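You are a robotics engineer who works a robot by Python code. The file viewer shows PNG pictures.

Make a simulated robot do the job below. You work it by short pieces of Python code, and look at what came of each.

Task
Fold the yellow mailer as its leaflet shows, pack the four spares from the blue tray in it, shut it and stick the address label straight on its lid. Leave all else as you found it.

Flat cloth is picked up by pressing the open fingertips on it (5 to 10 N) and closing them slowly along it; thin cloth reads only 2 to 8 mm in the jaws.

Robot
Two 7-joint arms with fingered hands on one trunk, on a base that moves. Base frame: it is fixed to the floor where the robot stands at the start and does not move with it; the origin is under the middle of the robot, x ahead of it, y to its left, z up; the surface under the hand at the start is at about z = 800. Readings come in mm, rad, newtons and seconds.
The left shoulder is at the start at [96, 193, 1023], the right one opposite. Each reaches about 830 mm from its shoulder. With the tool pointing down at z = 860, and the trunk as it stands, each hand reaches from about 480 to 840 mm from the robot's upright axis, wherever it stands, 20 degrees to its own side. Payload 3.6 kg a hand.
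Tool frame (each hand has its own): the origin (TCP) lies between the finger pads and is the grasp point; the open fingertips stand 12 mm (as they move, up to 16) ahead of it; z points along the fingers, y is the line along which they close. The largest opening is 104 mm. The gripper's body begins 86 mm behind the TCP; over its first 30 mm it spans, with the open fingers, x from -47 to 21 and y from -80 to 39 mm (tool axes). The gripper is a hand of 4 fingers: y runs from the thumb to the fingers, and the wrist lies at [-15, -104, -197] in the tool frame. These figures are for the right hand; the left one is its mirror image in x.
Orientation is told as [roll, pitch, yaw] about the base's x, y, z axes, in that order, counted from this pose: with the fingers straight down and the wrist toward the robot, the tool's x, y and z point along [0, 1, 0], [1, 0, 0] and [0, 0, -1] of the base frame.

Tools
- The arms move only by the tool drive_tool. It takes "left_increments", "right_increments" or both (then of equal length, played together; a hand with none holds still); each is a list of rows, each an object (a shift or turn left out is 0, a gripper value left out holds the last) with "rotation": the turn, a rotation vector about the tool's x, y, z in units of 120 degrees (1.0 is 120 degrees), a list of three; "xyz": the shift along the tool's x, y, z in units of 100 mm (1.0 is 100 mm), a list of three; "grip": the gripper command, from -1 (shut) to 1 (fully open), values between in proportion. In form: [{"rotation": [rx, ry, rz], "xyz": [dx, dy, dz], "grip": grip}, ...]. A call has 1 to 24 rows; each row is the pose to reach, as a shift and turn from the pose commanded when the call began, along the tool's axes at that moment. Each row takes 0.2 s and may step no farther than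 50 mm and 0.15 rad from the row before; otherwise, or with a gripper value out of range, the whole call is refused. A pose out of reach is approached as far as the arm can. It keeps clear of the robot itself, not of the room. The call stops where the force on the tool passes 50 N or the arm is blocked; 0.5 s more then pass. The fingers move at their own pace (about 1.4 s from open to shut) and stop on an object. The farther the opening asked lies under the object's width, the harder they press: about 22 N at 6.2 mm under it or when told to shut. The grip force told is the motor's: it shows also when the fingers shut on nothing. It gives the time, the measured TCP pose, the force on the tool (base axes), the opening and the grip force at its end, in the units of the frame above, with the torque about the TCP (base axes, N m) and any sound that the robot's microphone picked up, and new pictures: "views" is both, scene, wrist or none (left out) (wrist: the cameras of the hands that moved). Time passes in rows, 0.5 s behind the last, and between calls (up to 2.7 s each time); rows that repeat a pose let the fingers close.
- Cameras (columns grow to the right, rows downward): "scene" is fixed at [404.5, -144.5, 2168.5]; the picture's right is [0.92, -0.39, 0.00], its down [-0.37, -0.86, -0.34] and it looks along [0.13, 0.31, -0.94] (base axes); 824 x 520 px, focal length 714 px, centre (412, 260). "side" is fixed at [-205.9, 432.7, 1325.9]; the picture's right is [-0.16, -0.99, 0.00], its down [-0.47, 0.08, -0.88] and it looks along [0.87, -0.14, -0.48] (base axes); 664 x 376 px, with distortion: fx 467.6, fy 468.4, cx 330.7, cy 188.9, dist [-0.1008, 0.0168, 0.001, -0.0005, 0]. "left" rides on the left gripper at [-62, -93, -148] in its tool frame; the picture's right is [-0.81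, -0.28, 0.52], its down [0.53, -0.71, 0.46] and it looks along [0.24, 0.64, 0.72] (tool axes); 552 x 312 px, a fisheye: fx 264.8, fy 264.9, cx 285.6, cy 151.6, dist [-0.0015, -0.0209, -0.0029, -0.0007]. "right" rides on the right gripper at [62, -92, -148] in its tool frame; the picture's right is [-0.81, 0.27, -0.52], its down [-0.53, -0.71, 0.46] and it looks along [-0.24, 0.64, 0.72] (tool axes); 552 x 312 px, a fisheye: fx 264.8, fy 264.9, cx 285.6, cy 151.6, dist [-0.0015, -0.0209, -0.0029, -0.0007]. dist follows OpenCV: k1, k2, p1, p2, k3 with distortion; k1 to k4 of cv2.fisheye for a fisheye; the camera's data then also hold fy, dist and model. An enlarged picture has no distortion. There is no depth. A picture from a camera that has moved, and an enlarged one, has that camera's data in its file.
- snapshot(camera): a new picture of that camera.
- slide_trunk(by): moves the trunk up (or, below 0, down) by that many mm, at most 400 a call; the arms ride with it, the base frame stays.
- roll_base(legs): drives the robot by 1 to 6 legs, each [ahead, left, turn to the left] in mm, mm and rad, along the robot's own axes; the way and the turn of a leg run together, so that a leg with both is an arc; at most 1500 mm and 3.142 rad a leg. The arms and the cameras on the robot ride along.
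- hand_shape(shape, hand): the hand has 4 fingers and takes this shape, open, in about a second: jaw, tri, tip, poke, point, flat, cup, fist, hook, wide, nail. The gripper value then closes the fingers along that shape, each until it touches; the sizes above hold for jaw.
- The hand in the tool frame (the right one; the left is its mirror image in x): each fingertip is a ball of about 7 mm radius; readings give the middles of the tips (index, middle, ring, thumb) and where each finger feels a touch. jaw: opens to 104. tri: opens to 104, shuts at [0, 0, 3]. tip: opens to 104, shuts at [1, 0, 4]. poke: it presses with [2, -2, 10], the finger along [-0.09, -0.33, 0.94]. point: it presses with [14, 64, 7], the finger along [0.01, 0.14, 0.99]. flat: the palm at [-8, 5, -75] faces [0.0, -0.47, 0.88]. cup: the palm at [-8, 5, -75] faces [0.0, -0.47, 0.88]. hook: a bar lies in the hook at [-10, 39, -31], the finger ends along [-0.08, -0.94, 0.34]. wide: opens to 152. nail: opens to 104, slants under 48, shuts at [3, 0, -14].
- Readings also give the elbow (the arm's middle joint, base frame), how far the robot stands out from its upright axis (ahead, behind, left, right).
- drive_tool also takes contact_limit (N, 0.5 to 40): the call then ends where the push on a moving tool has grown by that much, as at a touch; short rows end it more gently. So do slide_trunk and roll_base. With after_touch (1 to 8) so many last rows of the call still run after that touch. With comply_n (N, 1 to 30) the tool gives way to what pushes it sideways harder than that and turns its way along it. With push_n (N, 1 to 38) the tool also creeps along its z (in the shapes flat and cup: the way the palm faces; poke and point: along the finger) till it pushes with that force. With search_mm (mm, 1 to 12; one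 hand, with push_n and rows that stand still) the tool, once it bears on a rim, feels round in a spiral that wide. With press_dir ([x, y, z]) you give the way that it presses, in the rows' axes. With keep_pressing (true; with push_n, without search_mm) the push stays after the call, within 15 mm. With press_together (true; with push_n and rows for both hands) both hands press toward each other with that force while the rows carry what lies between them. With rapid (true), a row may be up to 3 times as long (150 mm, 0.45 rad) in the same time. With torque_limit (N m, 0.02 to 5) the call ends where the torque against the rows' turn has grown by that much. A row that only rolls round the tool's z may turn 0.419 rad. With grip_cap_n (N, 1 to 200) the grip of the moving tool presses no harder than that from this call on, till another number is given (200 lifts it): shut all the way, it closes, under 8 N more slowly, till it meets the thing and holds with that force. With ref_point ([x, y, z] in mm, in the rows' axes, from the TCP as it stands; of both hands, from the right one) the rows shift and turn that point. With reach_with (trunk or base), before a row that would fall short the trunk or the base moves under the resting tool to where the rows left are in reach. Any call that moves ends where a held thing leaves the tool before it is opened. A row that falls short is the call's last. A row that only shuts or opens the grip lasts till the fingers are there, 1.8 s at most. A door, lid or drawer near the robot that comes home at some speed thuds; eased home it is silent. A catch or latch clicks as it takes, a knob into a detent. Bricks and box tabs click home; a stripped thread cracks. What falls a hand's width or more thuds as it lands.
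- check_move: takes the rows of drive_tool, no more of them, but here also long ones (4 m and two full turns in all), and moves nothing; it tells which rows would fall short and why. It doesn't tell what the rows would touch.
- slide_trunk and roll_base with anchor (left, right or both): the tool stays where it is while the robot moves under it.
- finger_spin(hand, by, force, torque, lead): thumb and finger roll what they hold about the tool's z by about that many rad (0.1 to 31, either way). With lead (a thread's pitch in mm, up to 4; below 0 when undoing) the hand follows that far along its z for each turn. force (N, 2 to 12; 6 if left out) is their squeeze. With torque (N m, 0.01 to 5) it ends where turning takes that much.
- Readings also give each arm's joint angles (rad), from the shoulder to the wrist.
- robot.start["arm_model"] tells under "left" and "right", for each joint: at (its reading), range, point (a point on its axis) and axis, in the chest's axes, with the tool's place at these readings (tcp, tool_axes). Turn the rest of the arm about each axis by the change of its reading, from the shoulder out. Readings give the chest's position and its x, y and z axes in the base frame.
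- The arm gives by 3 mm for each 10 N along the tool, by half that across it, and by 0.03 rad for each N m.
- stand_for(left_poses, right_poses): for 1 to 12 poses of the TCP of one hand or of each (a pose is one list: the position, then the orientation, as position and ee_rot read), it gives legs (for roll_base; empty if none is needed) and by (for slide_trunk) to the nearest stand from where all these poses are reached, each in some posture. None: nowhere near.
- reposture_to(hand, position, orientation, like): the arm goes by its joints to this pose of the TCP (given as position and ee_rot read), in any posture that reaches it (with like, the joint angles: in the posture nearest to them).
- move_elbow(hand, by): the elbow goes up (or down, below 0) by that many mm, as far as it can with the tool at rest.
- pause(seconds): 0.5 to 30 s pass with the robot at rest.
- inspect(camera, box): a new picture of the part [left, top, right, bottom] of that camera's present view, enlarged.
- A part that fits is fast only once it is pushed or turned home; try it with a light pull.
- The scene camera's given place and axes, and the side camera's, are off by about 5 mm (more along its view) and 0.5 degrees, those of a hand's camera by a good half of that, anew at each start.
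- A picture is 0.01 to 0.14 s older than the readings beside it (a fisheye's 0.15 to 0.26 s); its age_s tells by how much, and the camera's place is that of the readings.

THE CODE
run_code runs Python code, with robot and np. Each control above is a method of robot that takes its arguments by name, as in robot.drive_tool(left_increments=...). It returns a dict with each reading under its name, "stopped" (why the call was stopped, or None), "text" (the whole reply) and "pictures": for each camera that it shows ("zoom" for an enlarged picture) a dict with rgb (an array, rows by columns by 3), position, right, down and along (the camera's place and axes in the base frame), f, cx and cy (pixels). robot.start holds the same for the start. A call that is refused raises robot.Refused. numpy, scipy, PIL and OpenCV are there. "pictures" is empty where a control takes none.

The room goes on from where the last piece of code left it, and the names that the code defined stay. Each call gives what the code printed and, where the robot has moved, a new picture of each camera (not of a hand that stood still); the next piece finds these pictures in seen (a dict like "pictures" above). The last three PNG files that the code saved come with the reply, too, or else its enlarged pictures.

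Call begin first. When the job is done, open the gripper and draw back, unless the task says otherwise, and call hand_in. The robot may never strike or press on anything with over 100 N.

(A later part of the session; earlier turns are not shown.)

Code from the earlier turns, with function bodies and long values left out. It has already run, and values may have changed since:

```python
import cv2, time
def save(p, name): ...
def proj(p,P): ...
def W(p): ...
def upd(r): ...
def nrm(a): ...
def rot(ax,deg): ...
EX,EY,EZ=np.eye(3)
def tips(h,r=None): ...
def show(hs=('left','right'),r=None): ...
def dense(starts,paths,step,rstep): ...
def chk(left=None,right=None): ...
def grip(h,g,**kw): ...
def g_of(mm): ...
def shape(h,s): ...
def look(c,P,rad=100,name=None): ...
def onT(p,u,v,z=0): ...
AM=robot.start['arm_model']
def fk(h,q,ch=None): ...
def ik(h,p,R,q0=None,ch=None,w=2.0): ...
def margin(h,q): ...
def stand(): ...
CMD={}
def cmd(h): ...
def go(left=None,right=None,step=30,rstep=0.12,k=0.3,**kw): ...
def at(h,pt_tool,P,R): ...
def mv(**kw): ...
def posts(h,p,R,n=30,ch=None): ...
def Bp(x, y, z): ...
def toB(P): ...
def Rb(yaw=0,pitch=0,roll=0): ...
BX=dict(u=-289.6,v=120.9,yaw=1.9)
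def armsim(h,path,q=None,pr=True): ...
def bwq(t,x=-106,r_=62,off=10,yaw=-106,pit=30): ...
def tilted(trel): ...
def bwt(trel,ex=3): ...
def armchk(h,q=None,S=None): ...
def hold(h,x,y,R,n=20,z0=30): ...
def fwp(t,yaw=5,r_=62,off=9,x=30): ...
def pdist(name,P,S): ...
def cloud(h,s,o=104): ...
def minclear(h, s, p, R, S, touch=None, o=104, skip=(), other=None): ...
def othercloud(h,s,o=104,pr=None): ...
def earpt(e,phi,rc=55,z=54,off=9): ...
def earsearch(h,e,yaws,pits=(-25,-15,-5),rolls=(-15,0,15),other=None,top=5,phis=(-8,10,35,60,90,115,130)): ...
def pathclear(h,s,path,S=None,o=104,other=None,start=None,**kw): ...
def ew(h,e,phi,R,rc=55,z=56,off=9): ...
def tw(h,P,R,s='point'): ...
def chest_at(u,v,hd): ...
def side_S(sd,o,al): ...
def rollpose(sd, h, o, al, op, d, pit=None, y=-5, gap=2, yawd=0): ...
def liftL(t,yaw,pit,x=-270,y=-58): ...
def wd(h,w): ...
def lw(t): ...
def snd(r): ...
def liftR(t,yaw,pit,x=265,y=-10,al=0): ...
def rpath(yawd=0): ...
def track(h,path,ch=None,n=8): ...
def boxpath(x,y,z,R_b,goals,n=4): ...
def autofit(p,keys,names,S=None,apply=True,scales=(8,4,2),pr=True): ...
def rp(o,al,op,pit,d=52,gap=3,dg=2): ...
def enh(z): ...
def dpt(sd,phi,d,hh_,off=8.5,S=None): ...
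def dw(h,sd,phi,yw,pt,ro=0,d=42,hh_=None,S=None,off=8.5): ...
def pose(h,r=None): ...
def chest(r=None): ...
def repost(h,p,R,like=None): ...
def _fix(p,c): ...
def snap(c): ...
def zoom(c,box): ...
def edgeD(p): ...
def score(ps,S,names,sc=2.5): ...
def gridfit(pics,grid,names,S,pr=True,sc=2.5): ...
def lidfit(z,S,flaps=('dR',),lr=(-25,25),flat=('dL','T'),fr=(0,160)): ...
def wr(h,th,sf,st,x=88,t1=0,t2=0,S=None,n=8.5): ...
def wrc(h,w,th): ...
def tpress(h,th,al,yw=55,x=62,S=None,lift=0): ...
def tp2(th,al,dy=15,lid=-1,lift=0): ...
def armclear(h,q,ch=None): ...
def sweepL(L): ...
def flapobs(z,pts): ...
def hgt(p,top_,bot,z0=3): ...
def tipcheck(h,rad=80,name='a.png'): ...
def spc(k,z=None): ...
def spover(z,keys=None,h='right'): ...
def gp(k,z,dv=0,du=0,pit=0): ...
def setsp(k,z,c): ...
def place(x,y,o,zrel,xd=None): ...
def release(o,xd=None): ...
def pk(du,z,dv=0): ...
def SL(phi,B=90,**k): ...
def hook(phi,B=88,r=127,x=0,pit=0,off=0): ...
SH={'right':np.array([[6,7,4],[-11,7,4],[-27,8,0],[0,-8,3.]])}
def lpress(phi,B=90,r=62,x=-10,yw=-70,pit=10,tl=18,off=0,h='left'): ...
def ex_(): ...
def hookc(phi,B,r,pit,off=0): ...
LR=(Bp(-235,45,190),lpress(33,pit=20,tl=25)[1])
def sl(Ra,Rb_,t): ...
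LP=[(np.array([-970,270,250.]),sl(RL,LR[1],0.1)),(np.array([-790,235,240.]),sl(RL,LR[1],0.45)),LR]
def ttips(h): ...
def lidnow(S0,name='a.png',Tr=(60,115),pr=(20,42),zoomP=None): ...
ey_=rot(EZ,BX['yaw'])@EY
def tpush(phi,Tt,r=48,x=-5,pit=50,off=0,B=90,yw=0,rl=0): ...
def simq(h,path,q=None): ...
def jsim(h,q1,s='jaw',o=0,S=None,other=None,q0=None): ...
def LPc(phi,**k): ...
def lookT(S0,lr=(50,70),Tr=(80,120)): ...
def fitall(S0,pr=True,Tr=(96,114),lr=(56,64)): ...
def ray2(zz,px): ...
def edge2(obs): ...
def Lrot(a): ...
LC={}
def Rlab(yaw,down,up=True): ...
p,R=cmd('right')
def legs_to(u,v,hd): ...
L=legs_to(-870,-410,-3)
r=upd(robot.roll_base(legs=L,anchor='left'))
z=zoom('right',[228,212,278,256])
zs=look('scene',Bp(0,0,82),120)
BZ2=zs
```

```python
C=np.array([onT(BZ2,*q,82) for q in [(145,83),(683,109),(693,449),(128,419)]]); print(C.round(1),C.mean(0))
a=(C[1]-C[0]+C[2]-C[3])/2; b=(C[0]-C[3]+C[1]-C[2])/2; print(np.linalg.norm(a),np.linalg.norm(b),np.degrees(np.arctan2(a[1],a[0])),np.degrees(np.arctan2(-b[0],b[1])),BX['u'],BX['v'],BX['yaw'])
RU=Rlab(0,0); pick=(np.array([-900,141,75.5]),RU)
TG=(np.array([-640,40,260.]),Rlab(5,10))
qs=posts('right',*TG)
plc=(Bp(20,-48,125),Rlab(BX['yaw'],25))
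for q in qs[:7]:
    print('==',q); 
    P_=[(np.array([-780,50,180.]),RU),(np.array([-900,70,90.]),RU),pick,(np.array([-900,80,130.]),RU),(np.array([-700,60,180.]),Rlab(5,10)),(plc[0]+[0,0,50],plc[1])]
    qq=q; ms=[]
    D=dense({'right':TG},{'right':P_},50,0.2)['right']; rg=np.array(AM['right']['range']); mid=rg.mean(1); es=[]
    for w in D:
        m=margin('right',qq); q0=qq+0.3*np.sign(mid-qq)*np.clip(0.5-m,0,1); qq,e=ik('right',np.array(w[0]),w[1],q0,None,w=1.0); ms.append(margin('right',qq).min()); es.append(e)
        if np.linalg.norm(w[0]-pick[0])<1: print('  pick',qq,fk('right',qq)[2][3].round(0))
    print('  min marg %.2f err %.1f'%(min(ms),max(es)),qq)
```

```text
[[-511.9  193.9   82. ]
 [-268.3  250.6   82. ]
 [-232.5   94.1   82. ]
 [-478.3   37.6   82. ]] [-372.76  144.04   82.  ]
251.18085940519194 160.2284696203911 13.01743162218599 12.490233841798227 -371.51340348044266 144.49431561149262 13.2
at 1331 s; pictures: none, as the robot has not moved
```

```python
BX.update(u=-372.4,v=144.2,yaw=12.95)
TG=(np.array([-560,130,260.]),Rlab(0,10)); print(wd('right',TG))
qs=posts('right',*TG)
plc=(Bp(20,-48,125),Rlab(BX['yaw'],25))
P_=[(np.array([-720,110,180.]),RU),(np.array([-850,60,130.]),RU),(np.array([-900,70,90.]),RU),pick,(np.array([-900,80,130.]),RU),(np.array([-720,100,170.]),Rlab(5,5)),(np.array([-520,100,190.]),Rlab(5,10)),(plc[0]+[0,0,50],plc[1])]
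print([wd('right',w) for w in P_])
def simfrom(h,q,start,path,mark=None):
    D=dense({h:start},{h:path},50,0.2)[h]; rg=np.array(AM[h]['range']); mid=rg.mean(1); es=[]; ms=[]
    for w in D:
        m=margin(h,q); q0=q+0.3*np.sign(mid-q)*np.clip(0.5-m,0,1); q,e=ik(h,np.array(w[0]),w[1],q0,None,w=1.0); ms.append(margin(h,q).min()); es.append(e)
        if mark is not None and np.linalg.norm(w[0]-mark)<1: print('  mark',q,fk(h,q)[2][3].round(0))
    print('  min marg %.2f err %.1f'%(min(ms),max(es)),q)
for q in qs[:7]:
    print('==',q); simfrom('right',q,TG,P_,pick[0])
```

```text
319
   [-0.52  1.89  1.05  2.22 -2.08  1.04  1.08] marg 0.29 elb [-374. -253.  420.]
   [-0.22  1.99  0.68  2.22  1.08 -0.91 -1.97] marg 0.29 elb [-384. -254.  460.]
   [ 1.28  1.08 -0.53  2.22 -2.22  1.51  0.77] marg 0.29 elb [-392. -233.  273.]
   [ 1.43  1.17 -0.72  2.22  0.96 -1.41 -2.3 ] marg 0.29 elb [-381. -239.  301.]
   [ 2.24  1.28 -1.66  2.22 -2.1   1.15  1.01] marg 0.29 elb [-370. -250.  385.]
[284, 320, 376, 428, 365, 278, 313, 465]
== [-0.52  1.89  1.05  2.22 -2.08  1.04  1.08]
  mark [-1.12  2.54  1.13  2.12 -2.81  0.94  1.79] [-497.  -88.  343.]
  min marg 0.03 err 111.8 [-0.59  1.63  1.01  1.57 -1.42  1.02 -0.26]
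== [-0.22  1.99  0.68  2.22  1.08 -0.91 -1.97]
  mark [-1.12  2.54  1.13  2.12  0.33 -0.94 -1.35] [-497.  -88.  343.]
  min marg 0.03 err 111.8 [ 0.22  1.83 -0.02  1.78  1.57 -0.72 -2.97]
== [ 1.28  1.08 -0.53  2.22 -2.22  1.51  0.77]
  mark [ 1.89  0.08 -2.01  1.76 -2.77  1.45  1.98] [-652.  -44.  300.]
  min marg 0.03 err 0.1 [ 2.49  1.51 -2.07  1.57 -1.42  1.03 -0.26]
== [ 1.43  1.17 -0.72  2.22  0.96 -1.41 -2.3 ]
  mark [ 1.25  0.15 -1.33  1.76 -0.12 -1.54 -1.84] [-638. -132.  144.]
  min marg 0.03 err 39.1 [ 0.22  1.83 -0.02  1.78  1.57 -0.72 -2.97]
== [ 2.24  1.28 -1.66  2.22 -2.1   1.15  1.01]
  mark [ 1.89  0.08 -2.01  1.76 -2.77  1.45  1.98] [-652.  -44.  300.]
  min marg 0.03 err 0.0 [ 2.49  1.51 -2.07  1.57 -1.42  1.03 -0.26]
at 1331 s; pictures: none, as the robot has not moved
```

```python
qA=[q for q in qs if abs(q[0]-2.24)<0.1][0]
jsim('right',qA,other=othercloud('left','jaw',0))
```

```text
[-124. -126.  234.] [-373. -459.  380.];    [-180. -113.  219.] [-364. -430.  372.];    [-217. -107.  198.] [-357. -400.  366.];    [-233. -100.  177.] [-354. -370.  364.];    [-229.  -84.  165.] [-354. -339.  364.];    [-213.  -55.  171.] [-356. -308.  368.];    [-195.  -15.  201.] [-362. -279.  375.];    [-186.   28.  260.] [-370. -250.  385.];
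 (111.2, 'index', 'oL', np.float64(0.71)) {}
at 1331 s; pictures: none, as the robot has not moved
```

```python
r=repost('right',*TG,like=qA); print(r['stopped']); grip('right',g_of(30)); show('right'); armchk('right'); print(ttips('right'))
PP=[(np.array([-720,100,180.]),RU),(np.array([-850,60,130.]),RU),(np.array([-900,75,85.]),RU)]
print(chk(right=PP+[pick])); print(pathclear('right','jaw',PP+[pick],o=30), pathclear('right','jaw',PP,o=30))
```

```text
None
R p [-559.06  129.69  259.3 ] z [-0.0, 0.99, -0.17] y [-0.0, -0.17, -0.99] F [ 0.2  -0.09 -0.9 ] open 29.3 gf 0.0 elb [-376. -247.  362.]
  arm right [ 1.94  1.28 -1.33  2.22 -2.12  1.22  0.96] elb [-370. -249.  361.] {}
[[  5.4  22.6   4. ]
 [-11.1  21.6   5.2]
 [-28.4  22.1   0.1]
 [ -0.2 -23.    3.2]]
every row is in reach
right fingertips at the last pose, as now bent (base frame): [[328.0, 448.0, 853.0], [315.0, 459.0, 853.0], [299.0, 466.0, 853.0], [323.0, 451.0, 898.0]]
(-18.0, 'index', 'printer', 59, 60) (29.0, 'index', 'printer', 50, 51)
at 1336 s; pictures: scene, right, side
```

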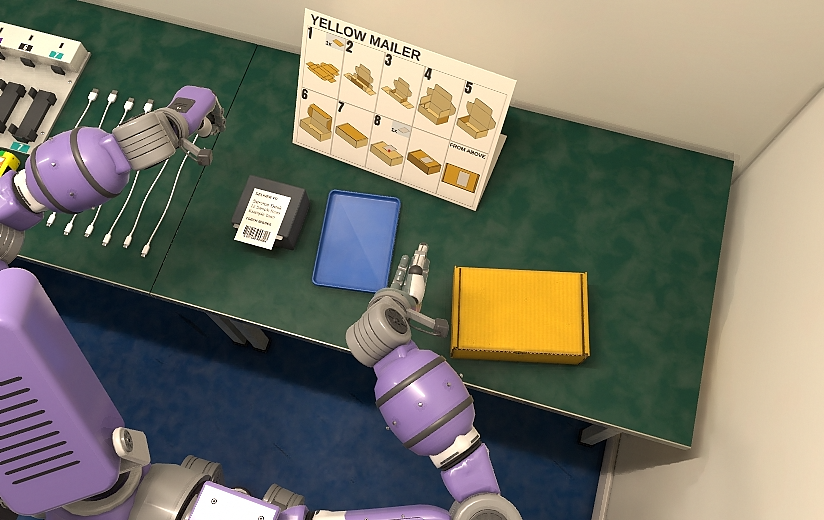

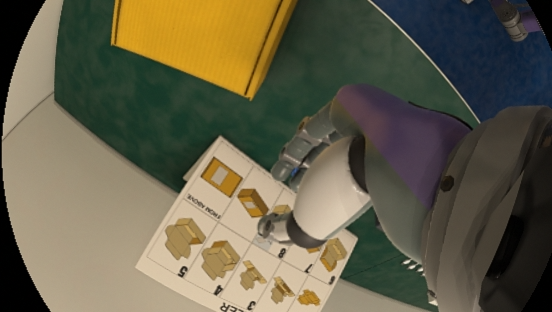

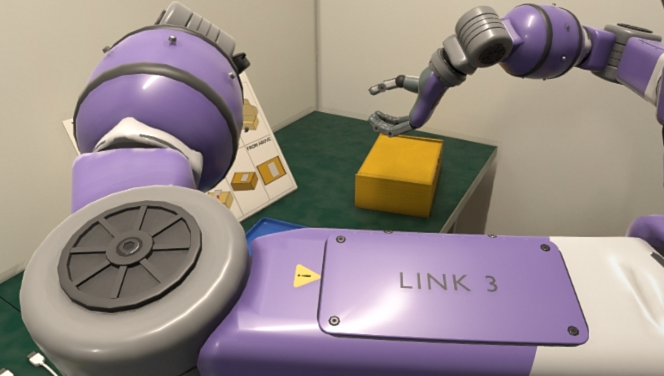

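```python
mv(right=PP,step=22); show('right'); armchk('right'); robot.pause(seconds=0.5)
LP_=np.array([LC['BL'],LC['BR'],LC['BR']+[1,114.5,-1],LC['BL']+[1,114.5,-1]]); LP_[:,2]=75.5
def lover(z,Q=None,h='right'):
    im=enh(z).copy(); q=proj(z,W(LP_ if Q is None else Q)); cv2.polylines(im,[np.round(q*8).astype(np.int32)],True,(255,0,255),1,cv2.LINE_AA,3)
    if h:
        for P in tips(h):
            q=proj(z,W(P))[0]; cv2.circle(im,(int(round(q[0])),int(round(q[1]))),int(7*z['f']/np.linalg.norm(W(P)-z['position'])),(0,255,255),1)
    return im
Z1=look('right',[-900,165,75],75); save(lover(Z1),'a.png')
Z1s=look('scene',[-900,130,75],100); save(lover(Z1s),'b.png')
Z1l=look('left',[-900,130,75],90); save(lover(Z1l),'c.png')
```

```text
R p [-900.31   75.66   84.6 ] z [0.0, 1.0, -0.0] y [0.01, -0.0, -1.0] F [-0.53  0.34 -0.8 ] open 29.3 gf 0.0 elb [-654.  -52.  272.]
  arm right [ 1.78  0.1  -1.94  1.97 -2.85  1.7   1.97] elb [-648.  -52.  270.] {}
at 1340 s; pictures: scene, right, side, a.png, b.png, c.png
```

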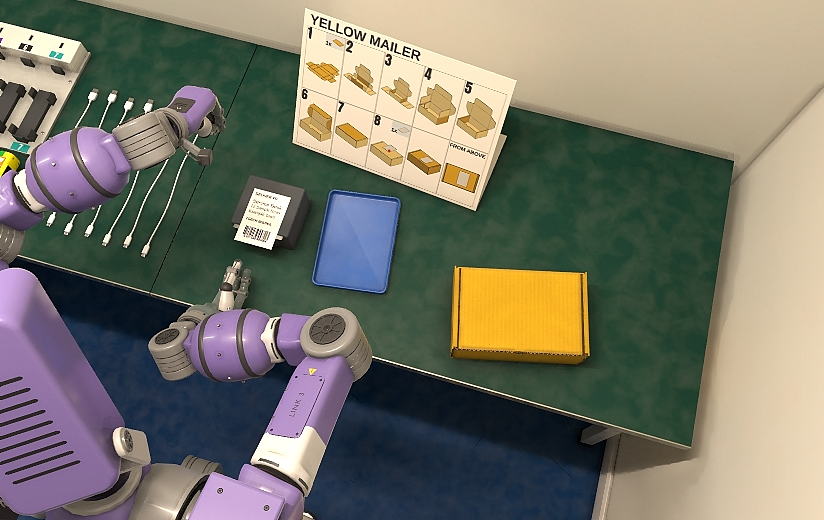

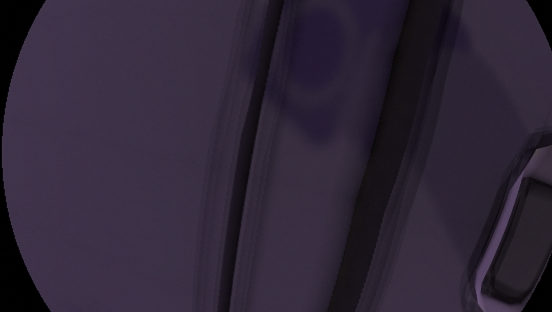

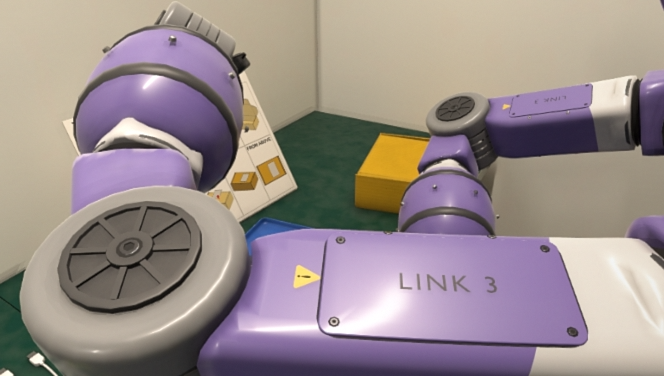

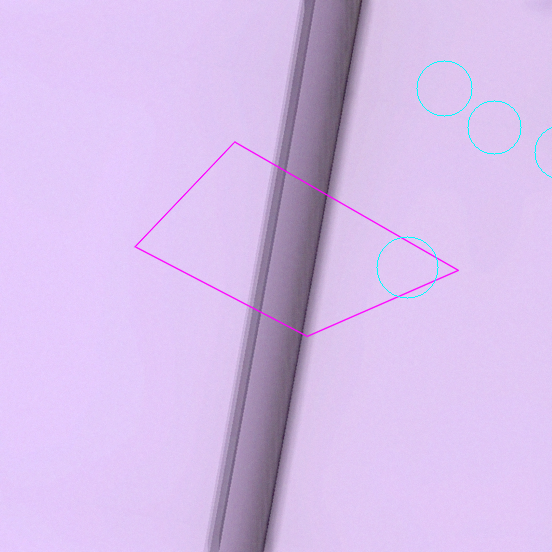

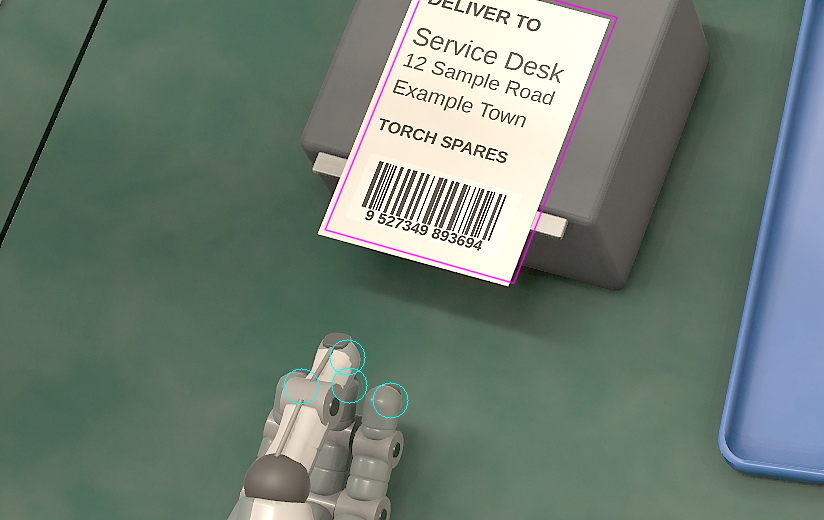

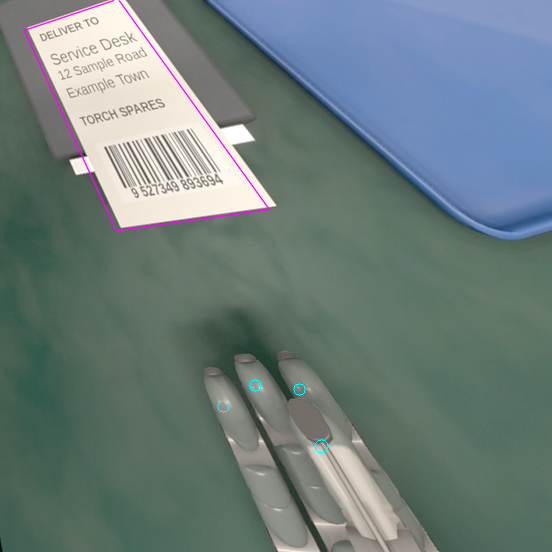

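```python
mv(right=(np.array([-900,85,105.]),RU)); shape('right','tri'); grip('right',g_of(24)); print(ttips('right'))
mv(right=(np.array([-900,105,75.5]),RU),step=10)
r=go(right=(np.array([-899.5,139.5,75.5]),RU),step=4,contact_limit=2); show('right'); armchk('right'); snd(r); robot.pause(seconds=0.5)
Z1=look('right',[-900,155,75],60); save(lover(Z1),'a.png')
Z1s=look('scene',[-900,150,75],70); save(lover(Z1s),'b.png')
Z1l=look('left',[-900,150,75],45); save(lover(Z1l),'c.png')
```

```text
[[  7.6  19.1   4. ]
 [ -9.4  18.9   3.5]
 [-25.6  -7.6 -54.5]
 [  0.  -20.5   3. ]]
R p [-900.66  139.37   74.4 ] z [0.0, 1.0, 0.0] y [-0.01, 0.0, -1.0] F [-0.04 -0.42  0.1 ] open 23.6 gf 0.1 elb [-649.  -52.  273.]
  arm right [ 1.79  0.12 -1.92  1.76 -2.84  1.48  1.9 ] elb [-643.  -51.  276.] {}
at 1348 s; pictures: scene, right, side, a.png, b.png, c.png
```

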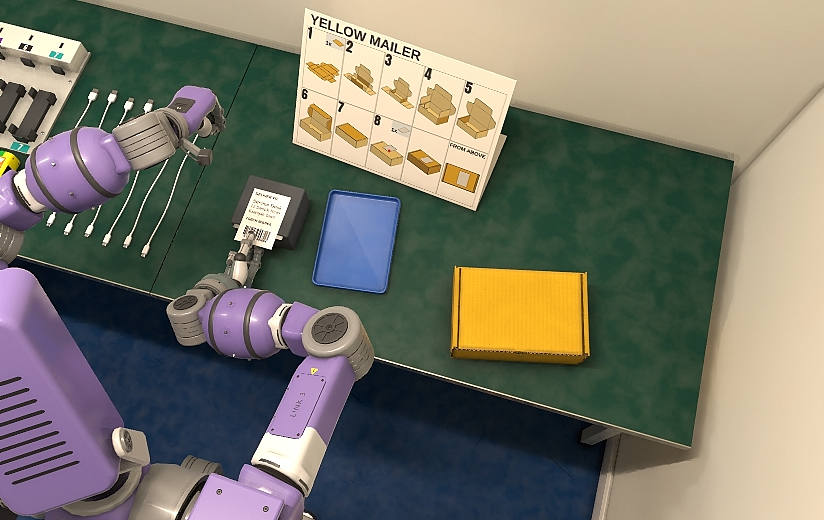

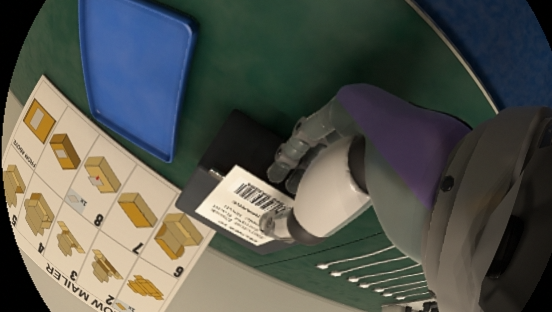

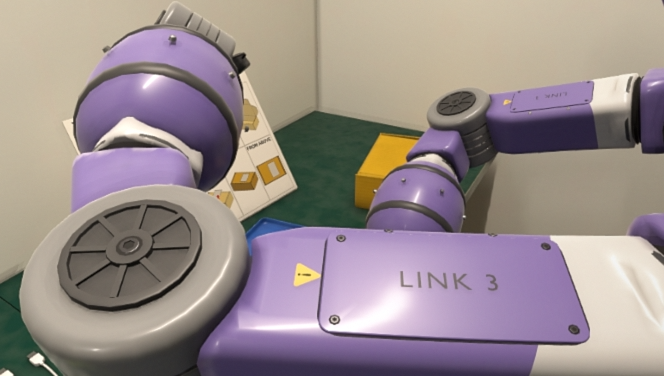

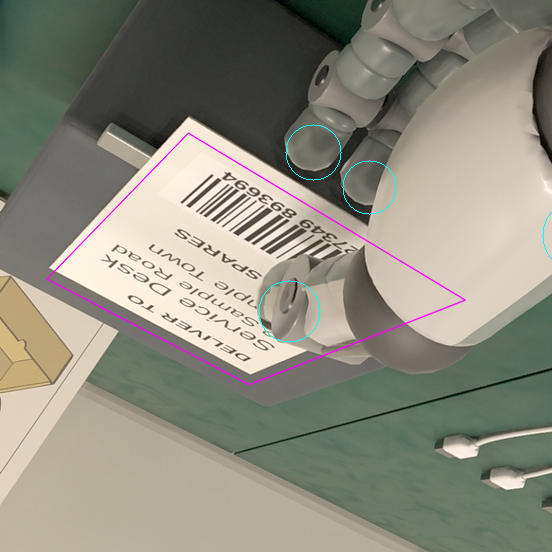

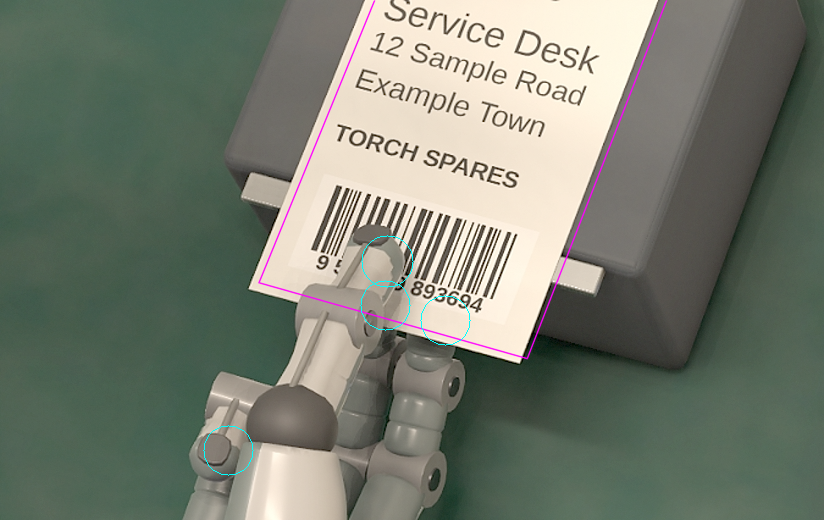

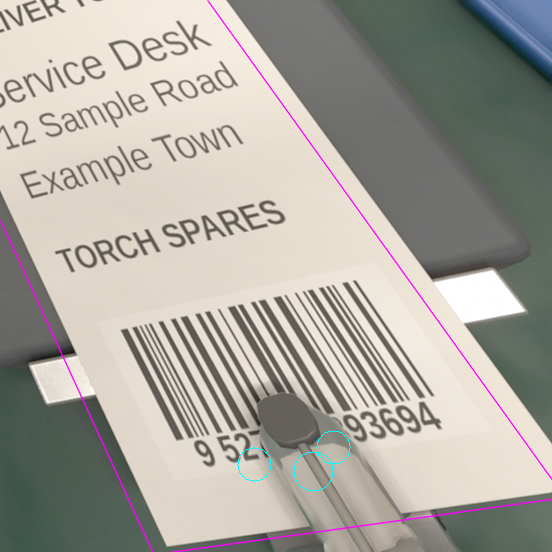

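```python
from scipy.optimize import least_squares
LL={'BL':(-38,-57.3),'BR':(38,-57.3),'TR':(38,57.3),'TL':(-38,57.3)}
def labpts(x,keys=('BL','BR','TR','TL')):
    x=list(x)+[0]*(6-len(x)); Q=rot(EZ,x[3])@rot(EX,x[4])@rot(EY,x[5]); return np.array([np.array(x[:3])+Q@np.r_[LL[k],0] for k in keys])
def labfit(obs,x0):
    f=lambda x:np.concatenate([(proj(z,W(labpts(x,[k])))[0]-px)/z['f']*np.linalg.norm(z['position']-W(np.array(x[:3]))) for z,k,px in obs])
    r=least_squares(f,x0); print(r.x.round(1),'res',np.abs(r.fun).max().round(1)); return r.x
x=labfit([(Z1,'BR',(189,117)),(Z1,'TR',(50,266)),(Z1,'TL',(252,374))],[-900,190,75,0]); print(labpts(x).round(1))
x=labfit([(Z1,'BR',(189,117)),(Z1,'TR',(50,266)),(Z1,'TL',(252,374)),(Z1l,'BL',(166,546))],[-900,190,75,0]); print(labpts(x).round(1))
print(tips('right'))
```

```text
[-898.5  190.1   72.    -0.2] res 0.5
[[-936.7  132.9   72. ]
 [-860.7  132.6   72. ]
 [-860.3  247.2   72. ]
 [-936.3  247.5   72. ]]
[-898.1  191.3   71.2    0.3] res 1.3
[[-935.8  133.9   71.2]
 [-859.8  134.2   71.2]
 [-860.4  248.8   71.2]
 [-936.4  248.5   71.2]]
[[-893.16  143.38   55.26]
 [-910.16  142.91   55.56]
 [-926.33   84.92   82.09]
 [-900.53  142.36   94.9 ]]
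at 1348 s; pictures: none, as the robot has not moved
```

```python
p,R=cmd('right'); p=p+[1,0.5,-2.5]; go(right=(p,R),step=2)
r=go(right=[(p,R,g_of(12)),(p,R,g_of(6))],grip_cap_n=8); show('right')
r=grip('right',-1); r=upd(robot.pause(seconds=0.7)); show('right'); snd(r); print(ttips('right'))
LP_=labpts([-898.5,190.1,72,-0.2])
Z1=look('right',[-900,155,75],60); save(lover(Z1),'a.png')
Z1l=look('left',[-900,170,75],60); save(lover(Z1l),'c.png')
```

```text
R p [-899.97  141.22   73.3 ] z [0.0, 1.0, 0.0] y [-0.01, 0.0, -1.0] F [0.58 0.08 2.4 ] open 6.8 gf 0.1 elb [-646.  -50.  275.]
  > right_touch: [-, -, -, [-0.4, -1.9, 2.4]]
R p [-899.73  140.13   72.6 ] z [0.0, 1.0, 0.0] y [-0.01, 0.0, -1.0] F [1.24 2.43 2.  ] open 0.0 gf 7.9 elb [-650.  -50.  275.]
  > right_touch: [[8.8, -2.4, 3.5], [-8.4, -1.5, 1.9], -, [-0.4, -2.9, 2.0]]
[[  9.4   2.7   3.4]
 [ -9.4   3.7   3.2]
 [-25.1  -4.9 -65.1]
 [  0.5  -8.3   1.8]]
at 1352 s; pictures: scene, right, side, a.png, c.png
```

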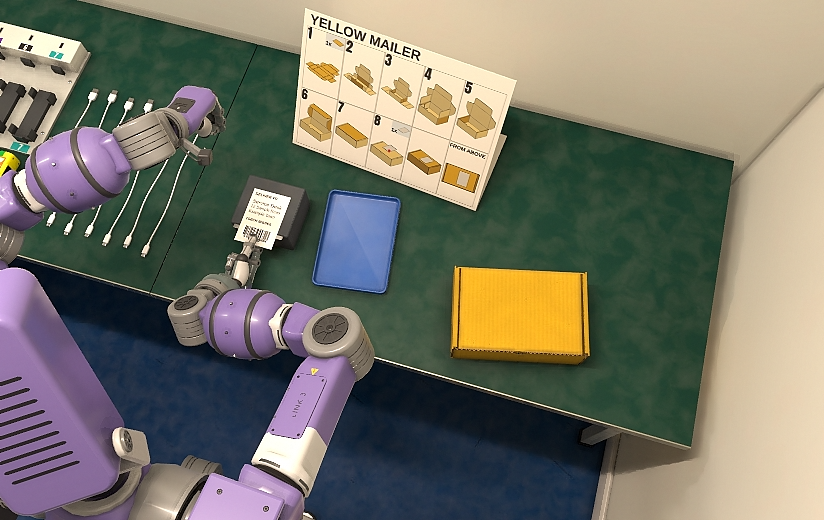

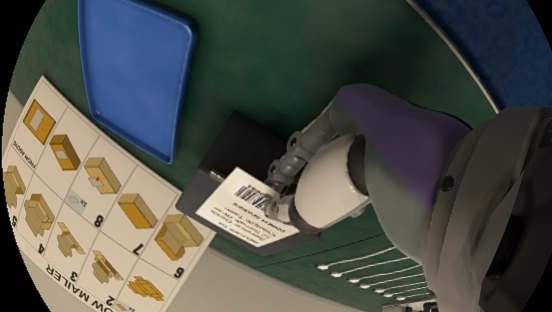

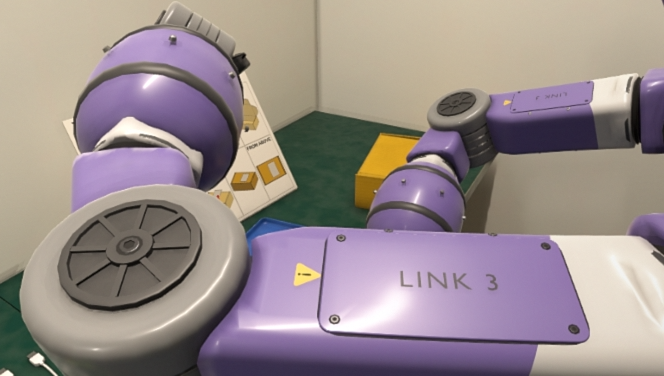

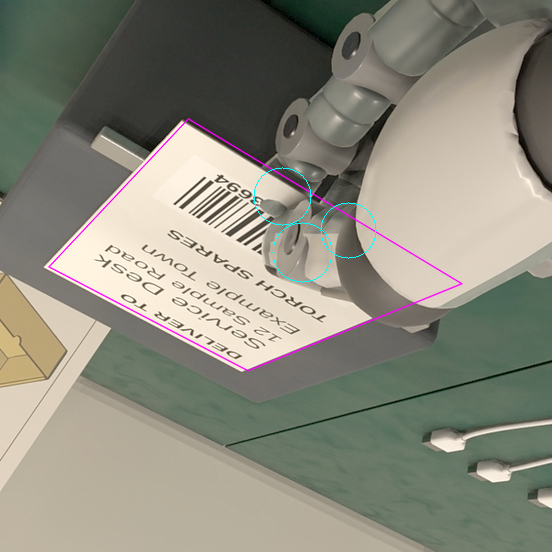

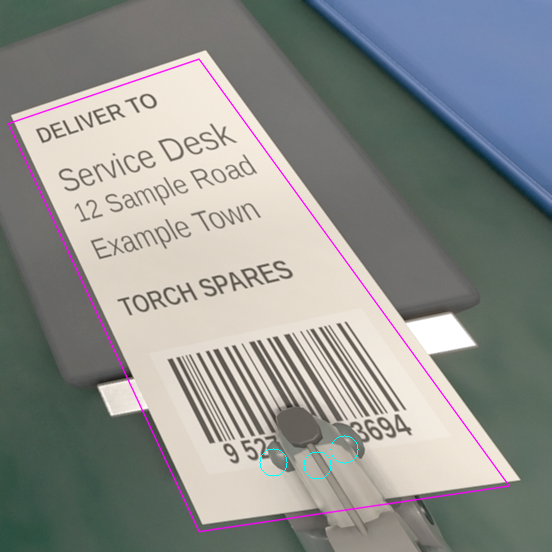

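```python
p,R=cmd('right')
r=go(right=[(p+[0,0,2],R),(p+[0,-3,8],R),(p+[0,-8,16],R)],step=2,contact_limit=8); show('right'); snd(r); print(ttips('right'))
robot.pause(seconds=0.5)
Z1=look('right',[-900,165,80],70); save(lover(Z1),'a.png')
Z1l=look('left',[-900,170,80],65); save(lover(Z1l),'c.png')
```

```text
R p [-897.68  131.61   88.7 ] z [0.0, 1.0, 0.0] y [-0.01, 0.0, -1.0] F [0.48 0.52 0.1 ] open 0.1 gf 8.0 elb [-645.  -50.  282.]
  > right_touch: [[9.0, -2.4, 3.8], [-9.6, -0.6, 2.5], -, [1.4, -2.7, 2.1]]
[[  9.4   2.7   3.4]
 [ -8.4   4.9   2.6]
 [-25.1  -4.9 -65.1]
 [  0.5  -8.3   1.8]]
at 1355 s; pictures: scene, right, side, a.png, c.png
```

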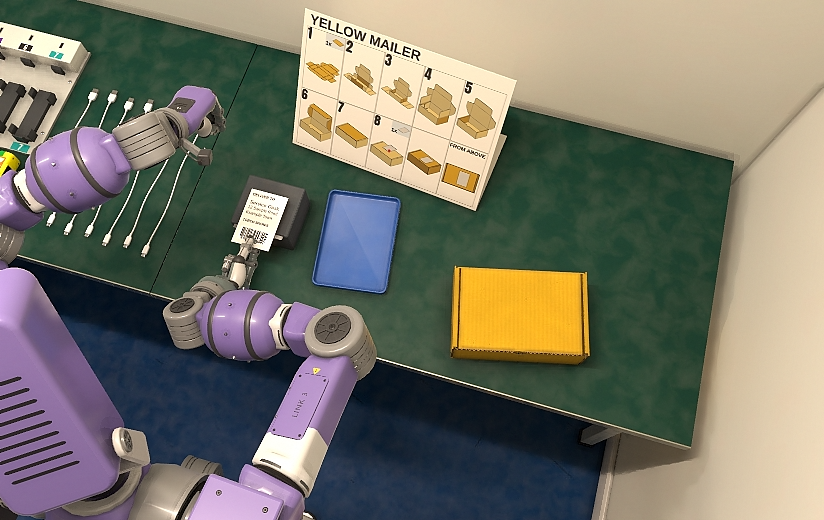

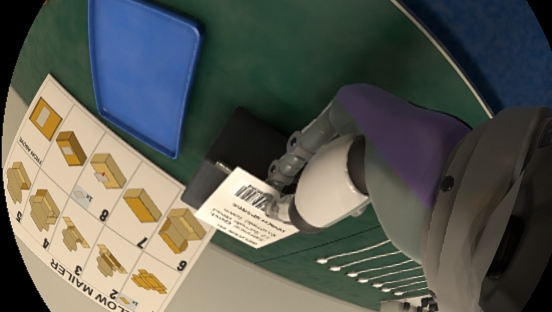

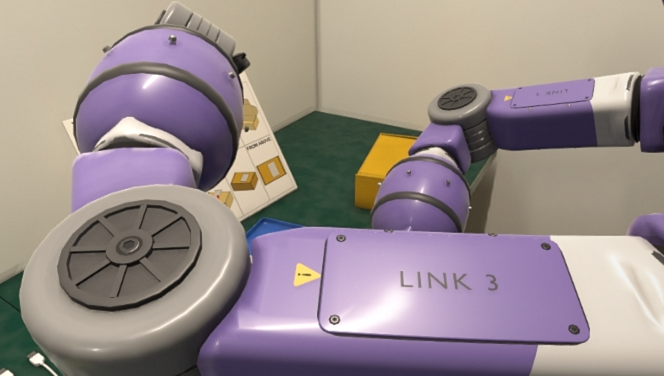

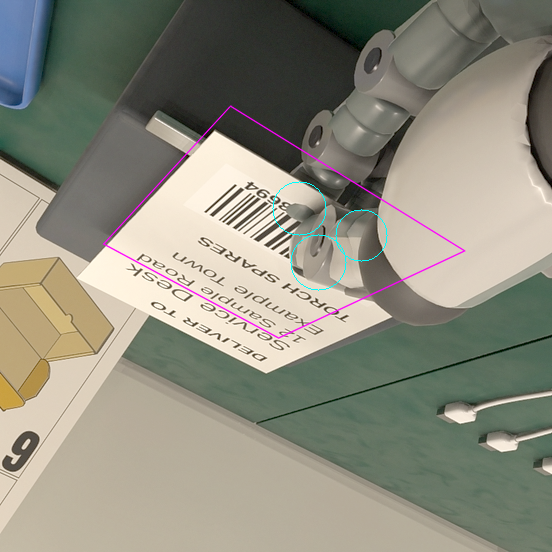

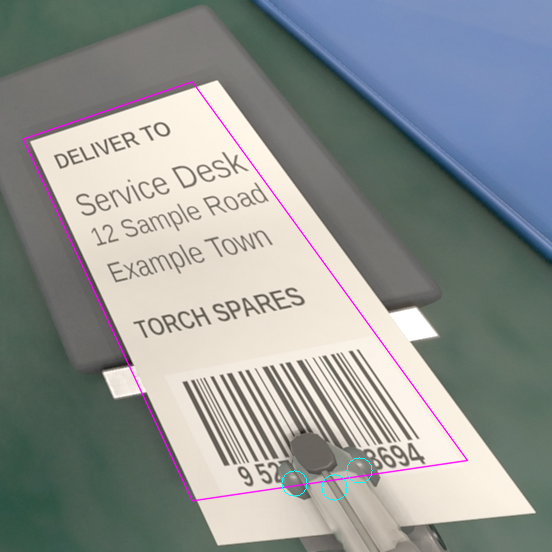

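```python
mv(right=[(np.array([-890,130,135.]),RU),(np.array([-760,125,160.]),RU),(np.array([-600,120,175.]),Rlab(5,5))],step=14); show('right'); armchk('right'); robot.pause(seconds=0.6)
p,R=pose('right'); c=p+R@[0,-2,50]
Z2=look('right',c,80); save(enh(Z2),'a.png'); Z2s=look('scene',c,80); save(Z2s,'b.png'); Z2d=look('side',c,80); save(Z2d,'c.png'); P2=(p,R)
```

```text
R p [-599.56  122.08  177.4 ] z [-0.09, 0.99, -0.09] y [0.01, -0.09, -1.0] F [-0.12 -0.49 -0.1 ] open 0.1 gf 7.3 elb [-379. -233.  372.]
  > right_touch: [[9.2, -1.9, 2.9], [-9.3, -1.1, 2.1], -, [-0.2, -1.1, 2.9]]
  arm right [ 2.15  1.23 -1.95  2.29 -2.57  0.95  1.3 ] elb [-376. -235.  370.] {}
at 1362 s; pictures: scene, right, side, a.png, b.png, c.png
```

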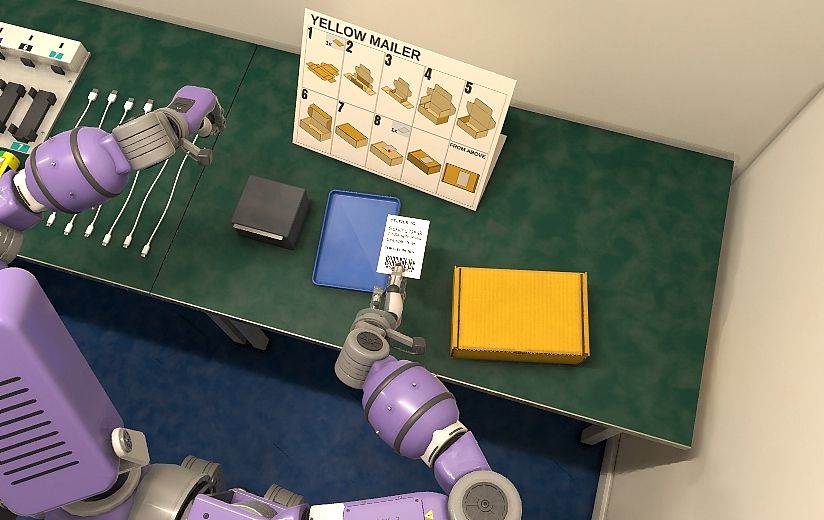

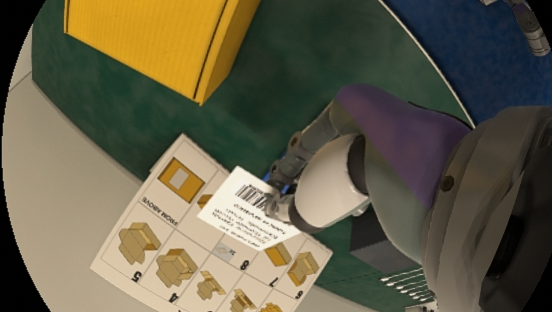

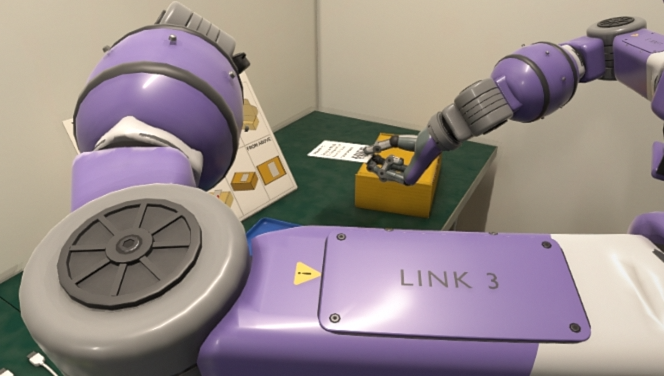

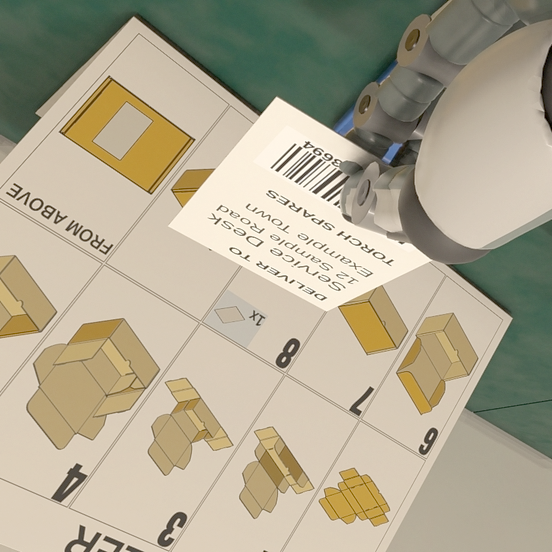

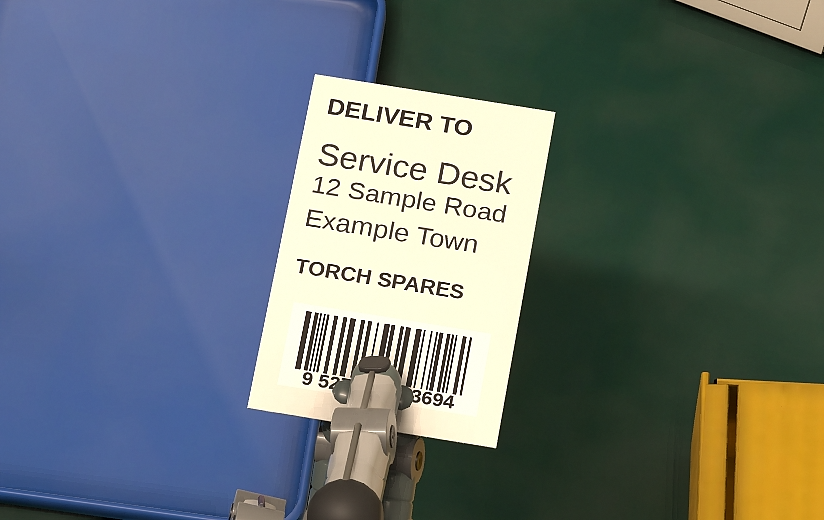

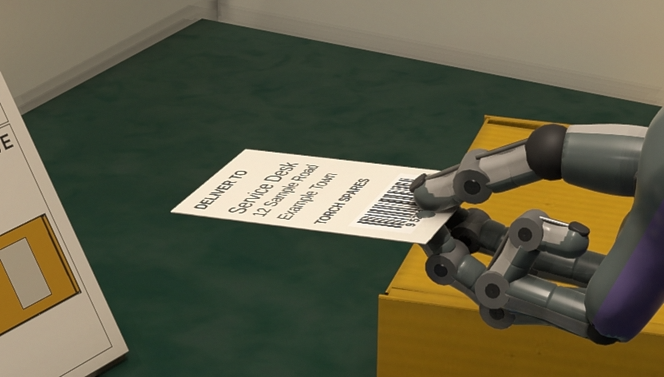

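```python
p,R=P2; c=p+R@[0,-2,50]
oR=[(Z2,'BR',(276,97)),(Z2,'TR',(168,226)),(Z2,'TL',(326,311))]
oS=[(Z2s,'TL',(315,74)),(Z2s,'TR',(555,112)),(Z2s,'BR',(496,448)),(Z2s,'BL',(247,407))]
oD=[(Z2d,'TL',(170,212)),(Z2d,'TR',(246,149)),(Z2d,'BL',(427,243))]
for o in (oS+oD,oR+oS+oD):
    x=labfit(o,[*c,5,-5,0]); Q=(labpts(x)-p)@R; print(Q.round(1))
# tool-frame fit with the pinch plane as a constraint
def f(x):
    Q=labpts(x); o=[(proj(z,W(labpts(x,[k])))[0]-px)/z['f']*np.linalg.norm(z['position']-W(c)) for z,k,px in oR]
    n=nrm(np.cross(Q[1]-Q[0],Q[3]-Q[0])); 
    return np.r_[np.concatenate(o),[(p+R@t-Q[0])@n for t in ([9,-2,3],[-9,-1.3,2.3])]]
r=least_squares(f,x); print(r.x.round(1),r.fun.round(1)); LT=(labpts(r.x)-p)@R; print(LT.round(1))
```

```text
[-607.2  171.7  176.2    6.4   -3.5    0.3] res 0.6
[[-39.9  -2.1  -8.2]
 [ 36.1  -1.4  -6.3]
 [ 33.3  -4.5 108.2]
 [-42.6  -5.2 106.3]]
[-605.7  172.5  173.8    6.4   -3.2    1.5] res 2.3
[[-38.3  -0.2  -7.3]
 [ 37.7   2.1  -5.4]
 [ 35.   -1.6 109.1]
 [-40.9  -4.  107.2]]
[-602.6  168.   175.5    5.9   -4.2    0.8] [-0.   0.3 -0.7 -0.4  0.7  0.3  0.7 -0.4]
[[-36.   -2.  -11.9]
 [ 39.9  -0.5 -10.7]
 [ 38.1  -2.4 103.9]
 [-37.8  -3.8 102.7]]
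at 1362 s; pictures: none, as the robot has not moved
```

```python
mv(right=(np.array([-600,110,195.]),Rlab(15,10)),step=15)
(u0,v0),h0=stand(); hd=-21; a=np.radians(hd); d=np.array([-835-u0,-268-v0]); f_=np.array([-np.sin(a),np.cos(a)]); l_=np.array([-np.cos(a),-np.sin(a)])
L=[[0.,0.,float(np.radians(hd-h0))],[float(d@f_),float(d@l_),0.]]; print(L)
r=upd(robot.roll_base(legs=L,anchor='left')); CMD.clear(); print(r['stopped'],stand()); show(); armchk('left'); armchk('right'); snd(r)
tipcheck('right')
```

```text
[[0.0, 0.0, -0.31389188290569003], [139.50871986961081, 19.967542581554724, 0.0]]
None (array([-836.36, -268.93]), np.float64(-21.407265109788767))
L p [-971.36  268.95  253.8 ] z [0.02, 0.15, -0.99] y [-0.07, 0.99, 0.15] F [-0.75  0.29  0.  ] open 0.0 gf 21.6 elb [-1254.    35.   376.]
R p [-416.74  140.47  196.4 ] z [0.06, 0.98, -0.18] y [-0.01, -0.18, -0.98] F [-0.32  0.39  0.1 ] open 0.0 gf 7.7 elb [-317. -283.  383.]
  > right_touch: [[7.9, -2.5, 2.4], [-9.5, -1.5, 1.6], -, [0.1, -1.8, 2.5]]
  arm left [ 1.93  1.47 -1.18  2.39  0.98 -1.55  1.32] elb [-1248.    33.   373.] {}
  arm right [ 2.29  1.32 -1.96  2.28 -2.2   0.85  0.89] elb [-312. -287.  382.] {}
at 1369 s; pictures: scene, right, left, side, a.png
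```

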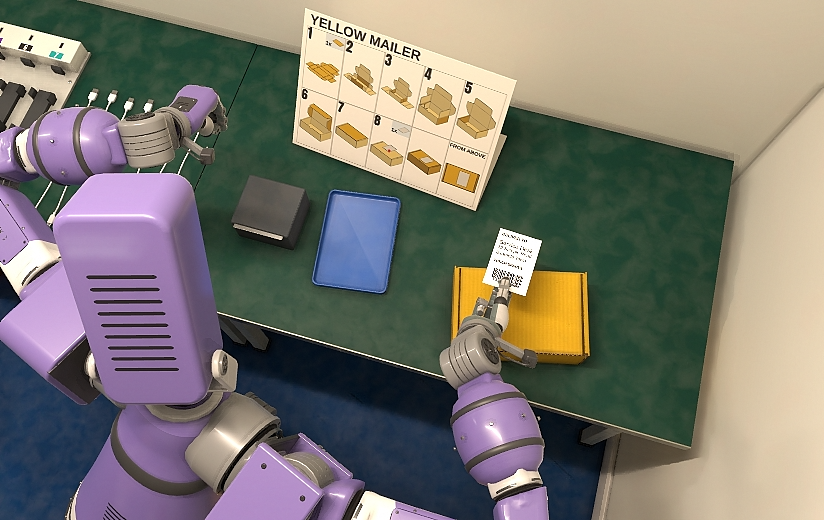

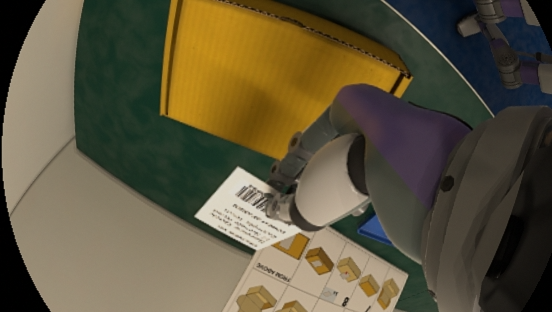

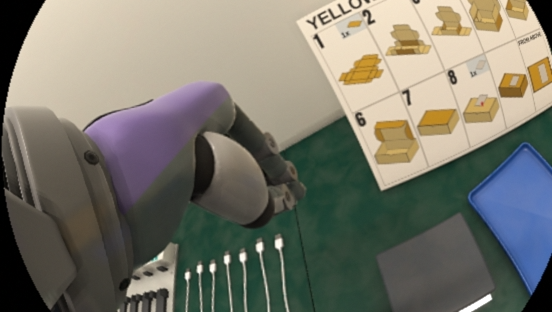

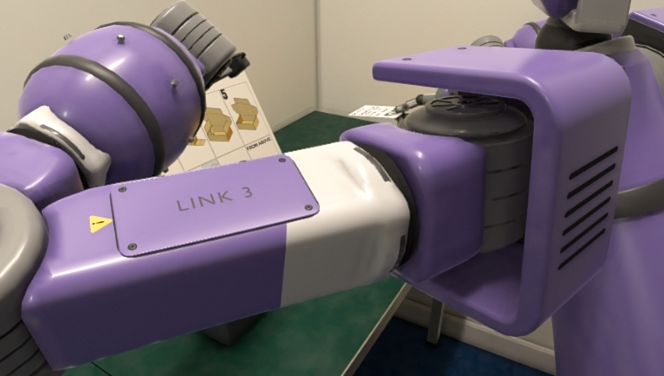

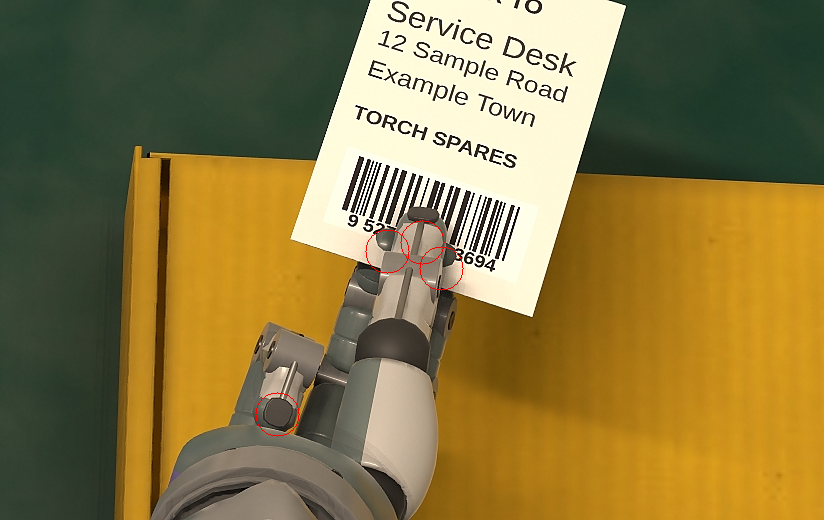

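```python
LT=np.array([(-38,-2,-8.3),(38,-1,-6.7),(35.6,-3.5,107.9),(-40.4,-4.5,106.3)])
def labpose(th,h,x=20,y=57.3,dyaw=0,droll=0):
    ax=nrm(LT[1]-LT[0]+LT[2]-LT[3]); ay=nrm(LT[3]-LT[0]+LT[2]-LT[1]); ay=nrm(ay-ax*(ax@ay)); M=np.stack([ax,ay,np.cross(ax,ay)],1)
    Q=rot(EZ,BX['yaw']+dyaw)@rot(EX,-th)@rot(EY,droll); R=Q@M.T
    return (at('right',(LT[2]+LT[3])/2,Bp(x,y,82+h),R),R)
for th in (18,20,22,24,26):
    w=labpose(th,0); print(th,toB(w[0]).round(1),[minclear('right','jaw',*w,BX,o=o) for o in (0,14)],wd('right',w))
def lp2(x,y,z,tl=8,pit=20,yw=-70):
    R=rot(ex_(),-tl)@Rb(yw,pit); return (at('left',SH['left'][0],Bp(x,y,z),R),R)
w=lp2(20,42,96); print([toB(w[0]+w[1]@t).round(1) for t in SH['left']],wd('left',w))
LQ=[LP[1],LR,lp2(-90,60,150),lp2(20,55,135),w,lp2(20,42,88)]
armsim('left',LQ); print(chk(left=LQ))
print(chk(right=[labpose(23,40),labpose(23,0),(labpose(23,0)[0]-60*ey_,labpose(23,0)[1])]))
```

```text
18 [ 20.2 -45.2 113.5] [(2.4, 'middle', 'F'), (0.4, 'middle', 'F')] 384
20 [ 20.2 -44.  117.1] [(6.9, 'middle', 'F'), (4.5, 'middle', 'F')] 385
22 [ 20.2 -42.7 120.6] [(11.6, 'middle', 'F'), (9.1, 'middle', 'F')] 386
24 [ 20.2 -41.3 124.1] [(16.4, 'middle', 'F'), (13.7, 'middle', 'F')] 388
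26 [ 20.2 -39.8 127.5] [(21.2, 'middle', 'F'), (18.5, 'middle', 'F')] 390
[array([20., 42., 96.]), array([12.1, 57. , 93.7]), array([ 7.3, 74.6, 95.5]), array([11.4, 46.6, 96.8])] 548
   e0 [ 1.91  1.05 -1.21  2.34  0.97 -1.44  1.38] m0.17 elb [-1158.   125.   352.] {}
   e0 [ 1.73  0.67 -1.3   2.18  0.9  -0.99  1.15] m0.34 elb [-1053.   161.   292.] {}
   e0 [ 1.78  0.25 -1.44  1.69  0.62 -0.96  1.05] m0.65 elb [-921.  161.  288.] {}
   e0 [ 1.8  -0.12 -1.45  1.08  0.71 -0.77  0.87] m0.28 elb [-813.  118.  295.] {}
   e0 [ 1.73 -0.15 -1.48  1.06  0.62 -0.73  0.92] m0.26 elb [-810.  108.  274.] {}
   e0 [ 1.72 -0.15 -1.48  1.04  0.61 -0.71  0.93] m0.25 elb [-809.  106.  270.] {}
every row is in reach
left fingertips at the last pose, as now bent (base frame): [[768.0, 148.0, 888.0], [767.0, 165.0, 886.0], [770.0, 183.0, 887.0], [764.0, 157.0, 890.0]]
every row is in reach
right fingertips at the last pose, as now bent (base frame): [[715.0, 15.0, 918.0], [700.0, 22.0, 917.0], [658.0, -24.0, 953.0], [710.0, 22.0, 929.0]]
at 1369 s; pictures: scene, side
```

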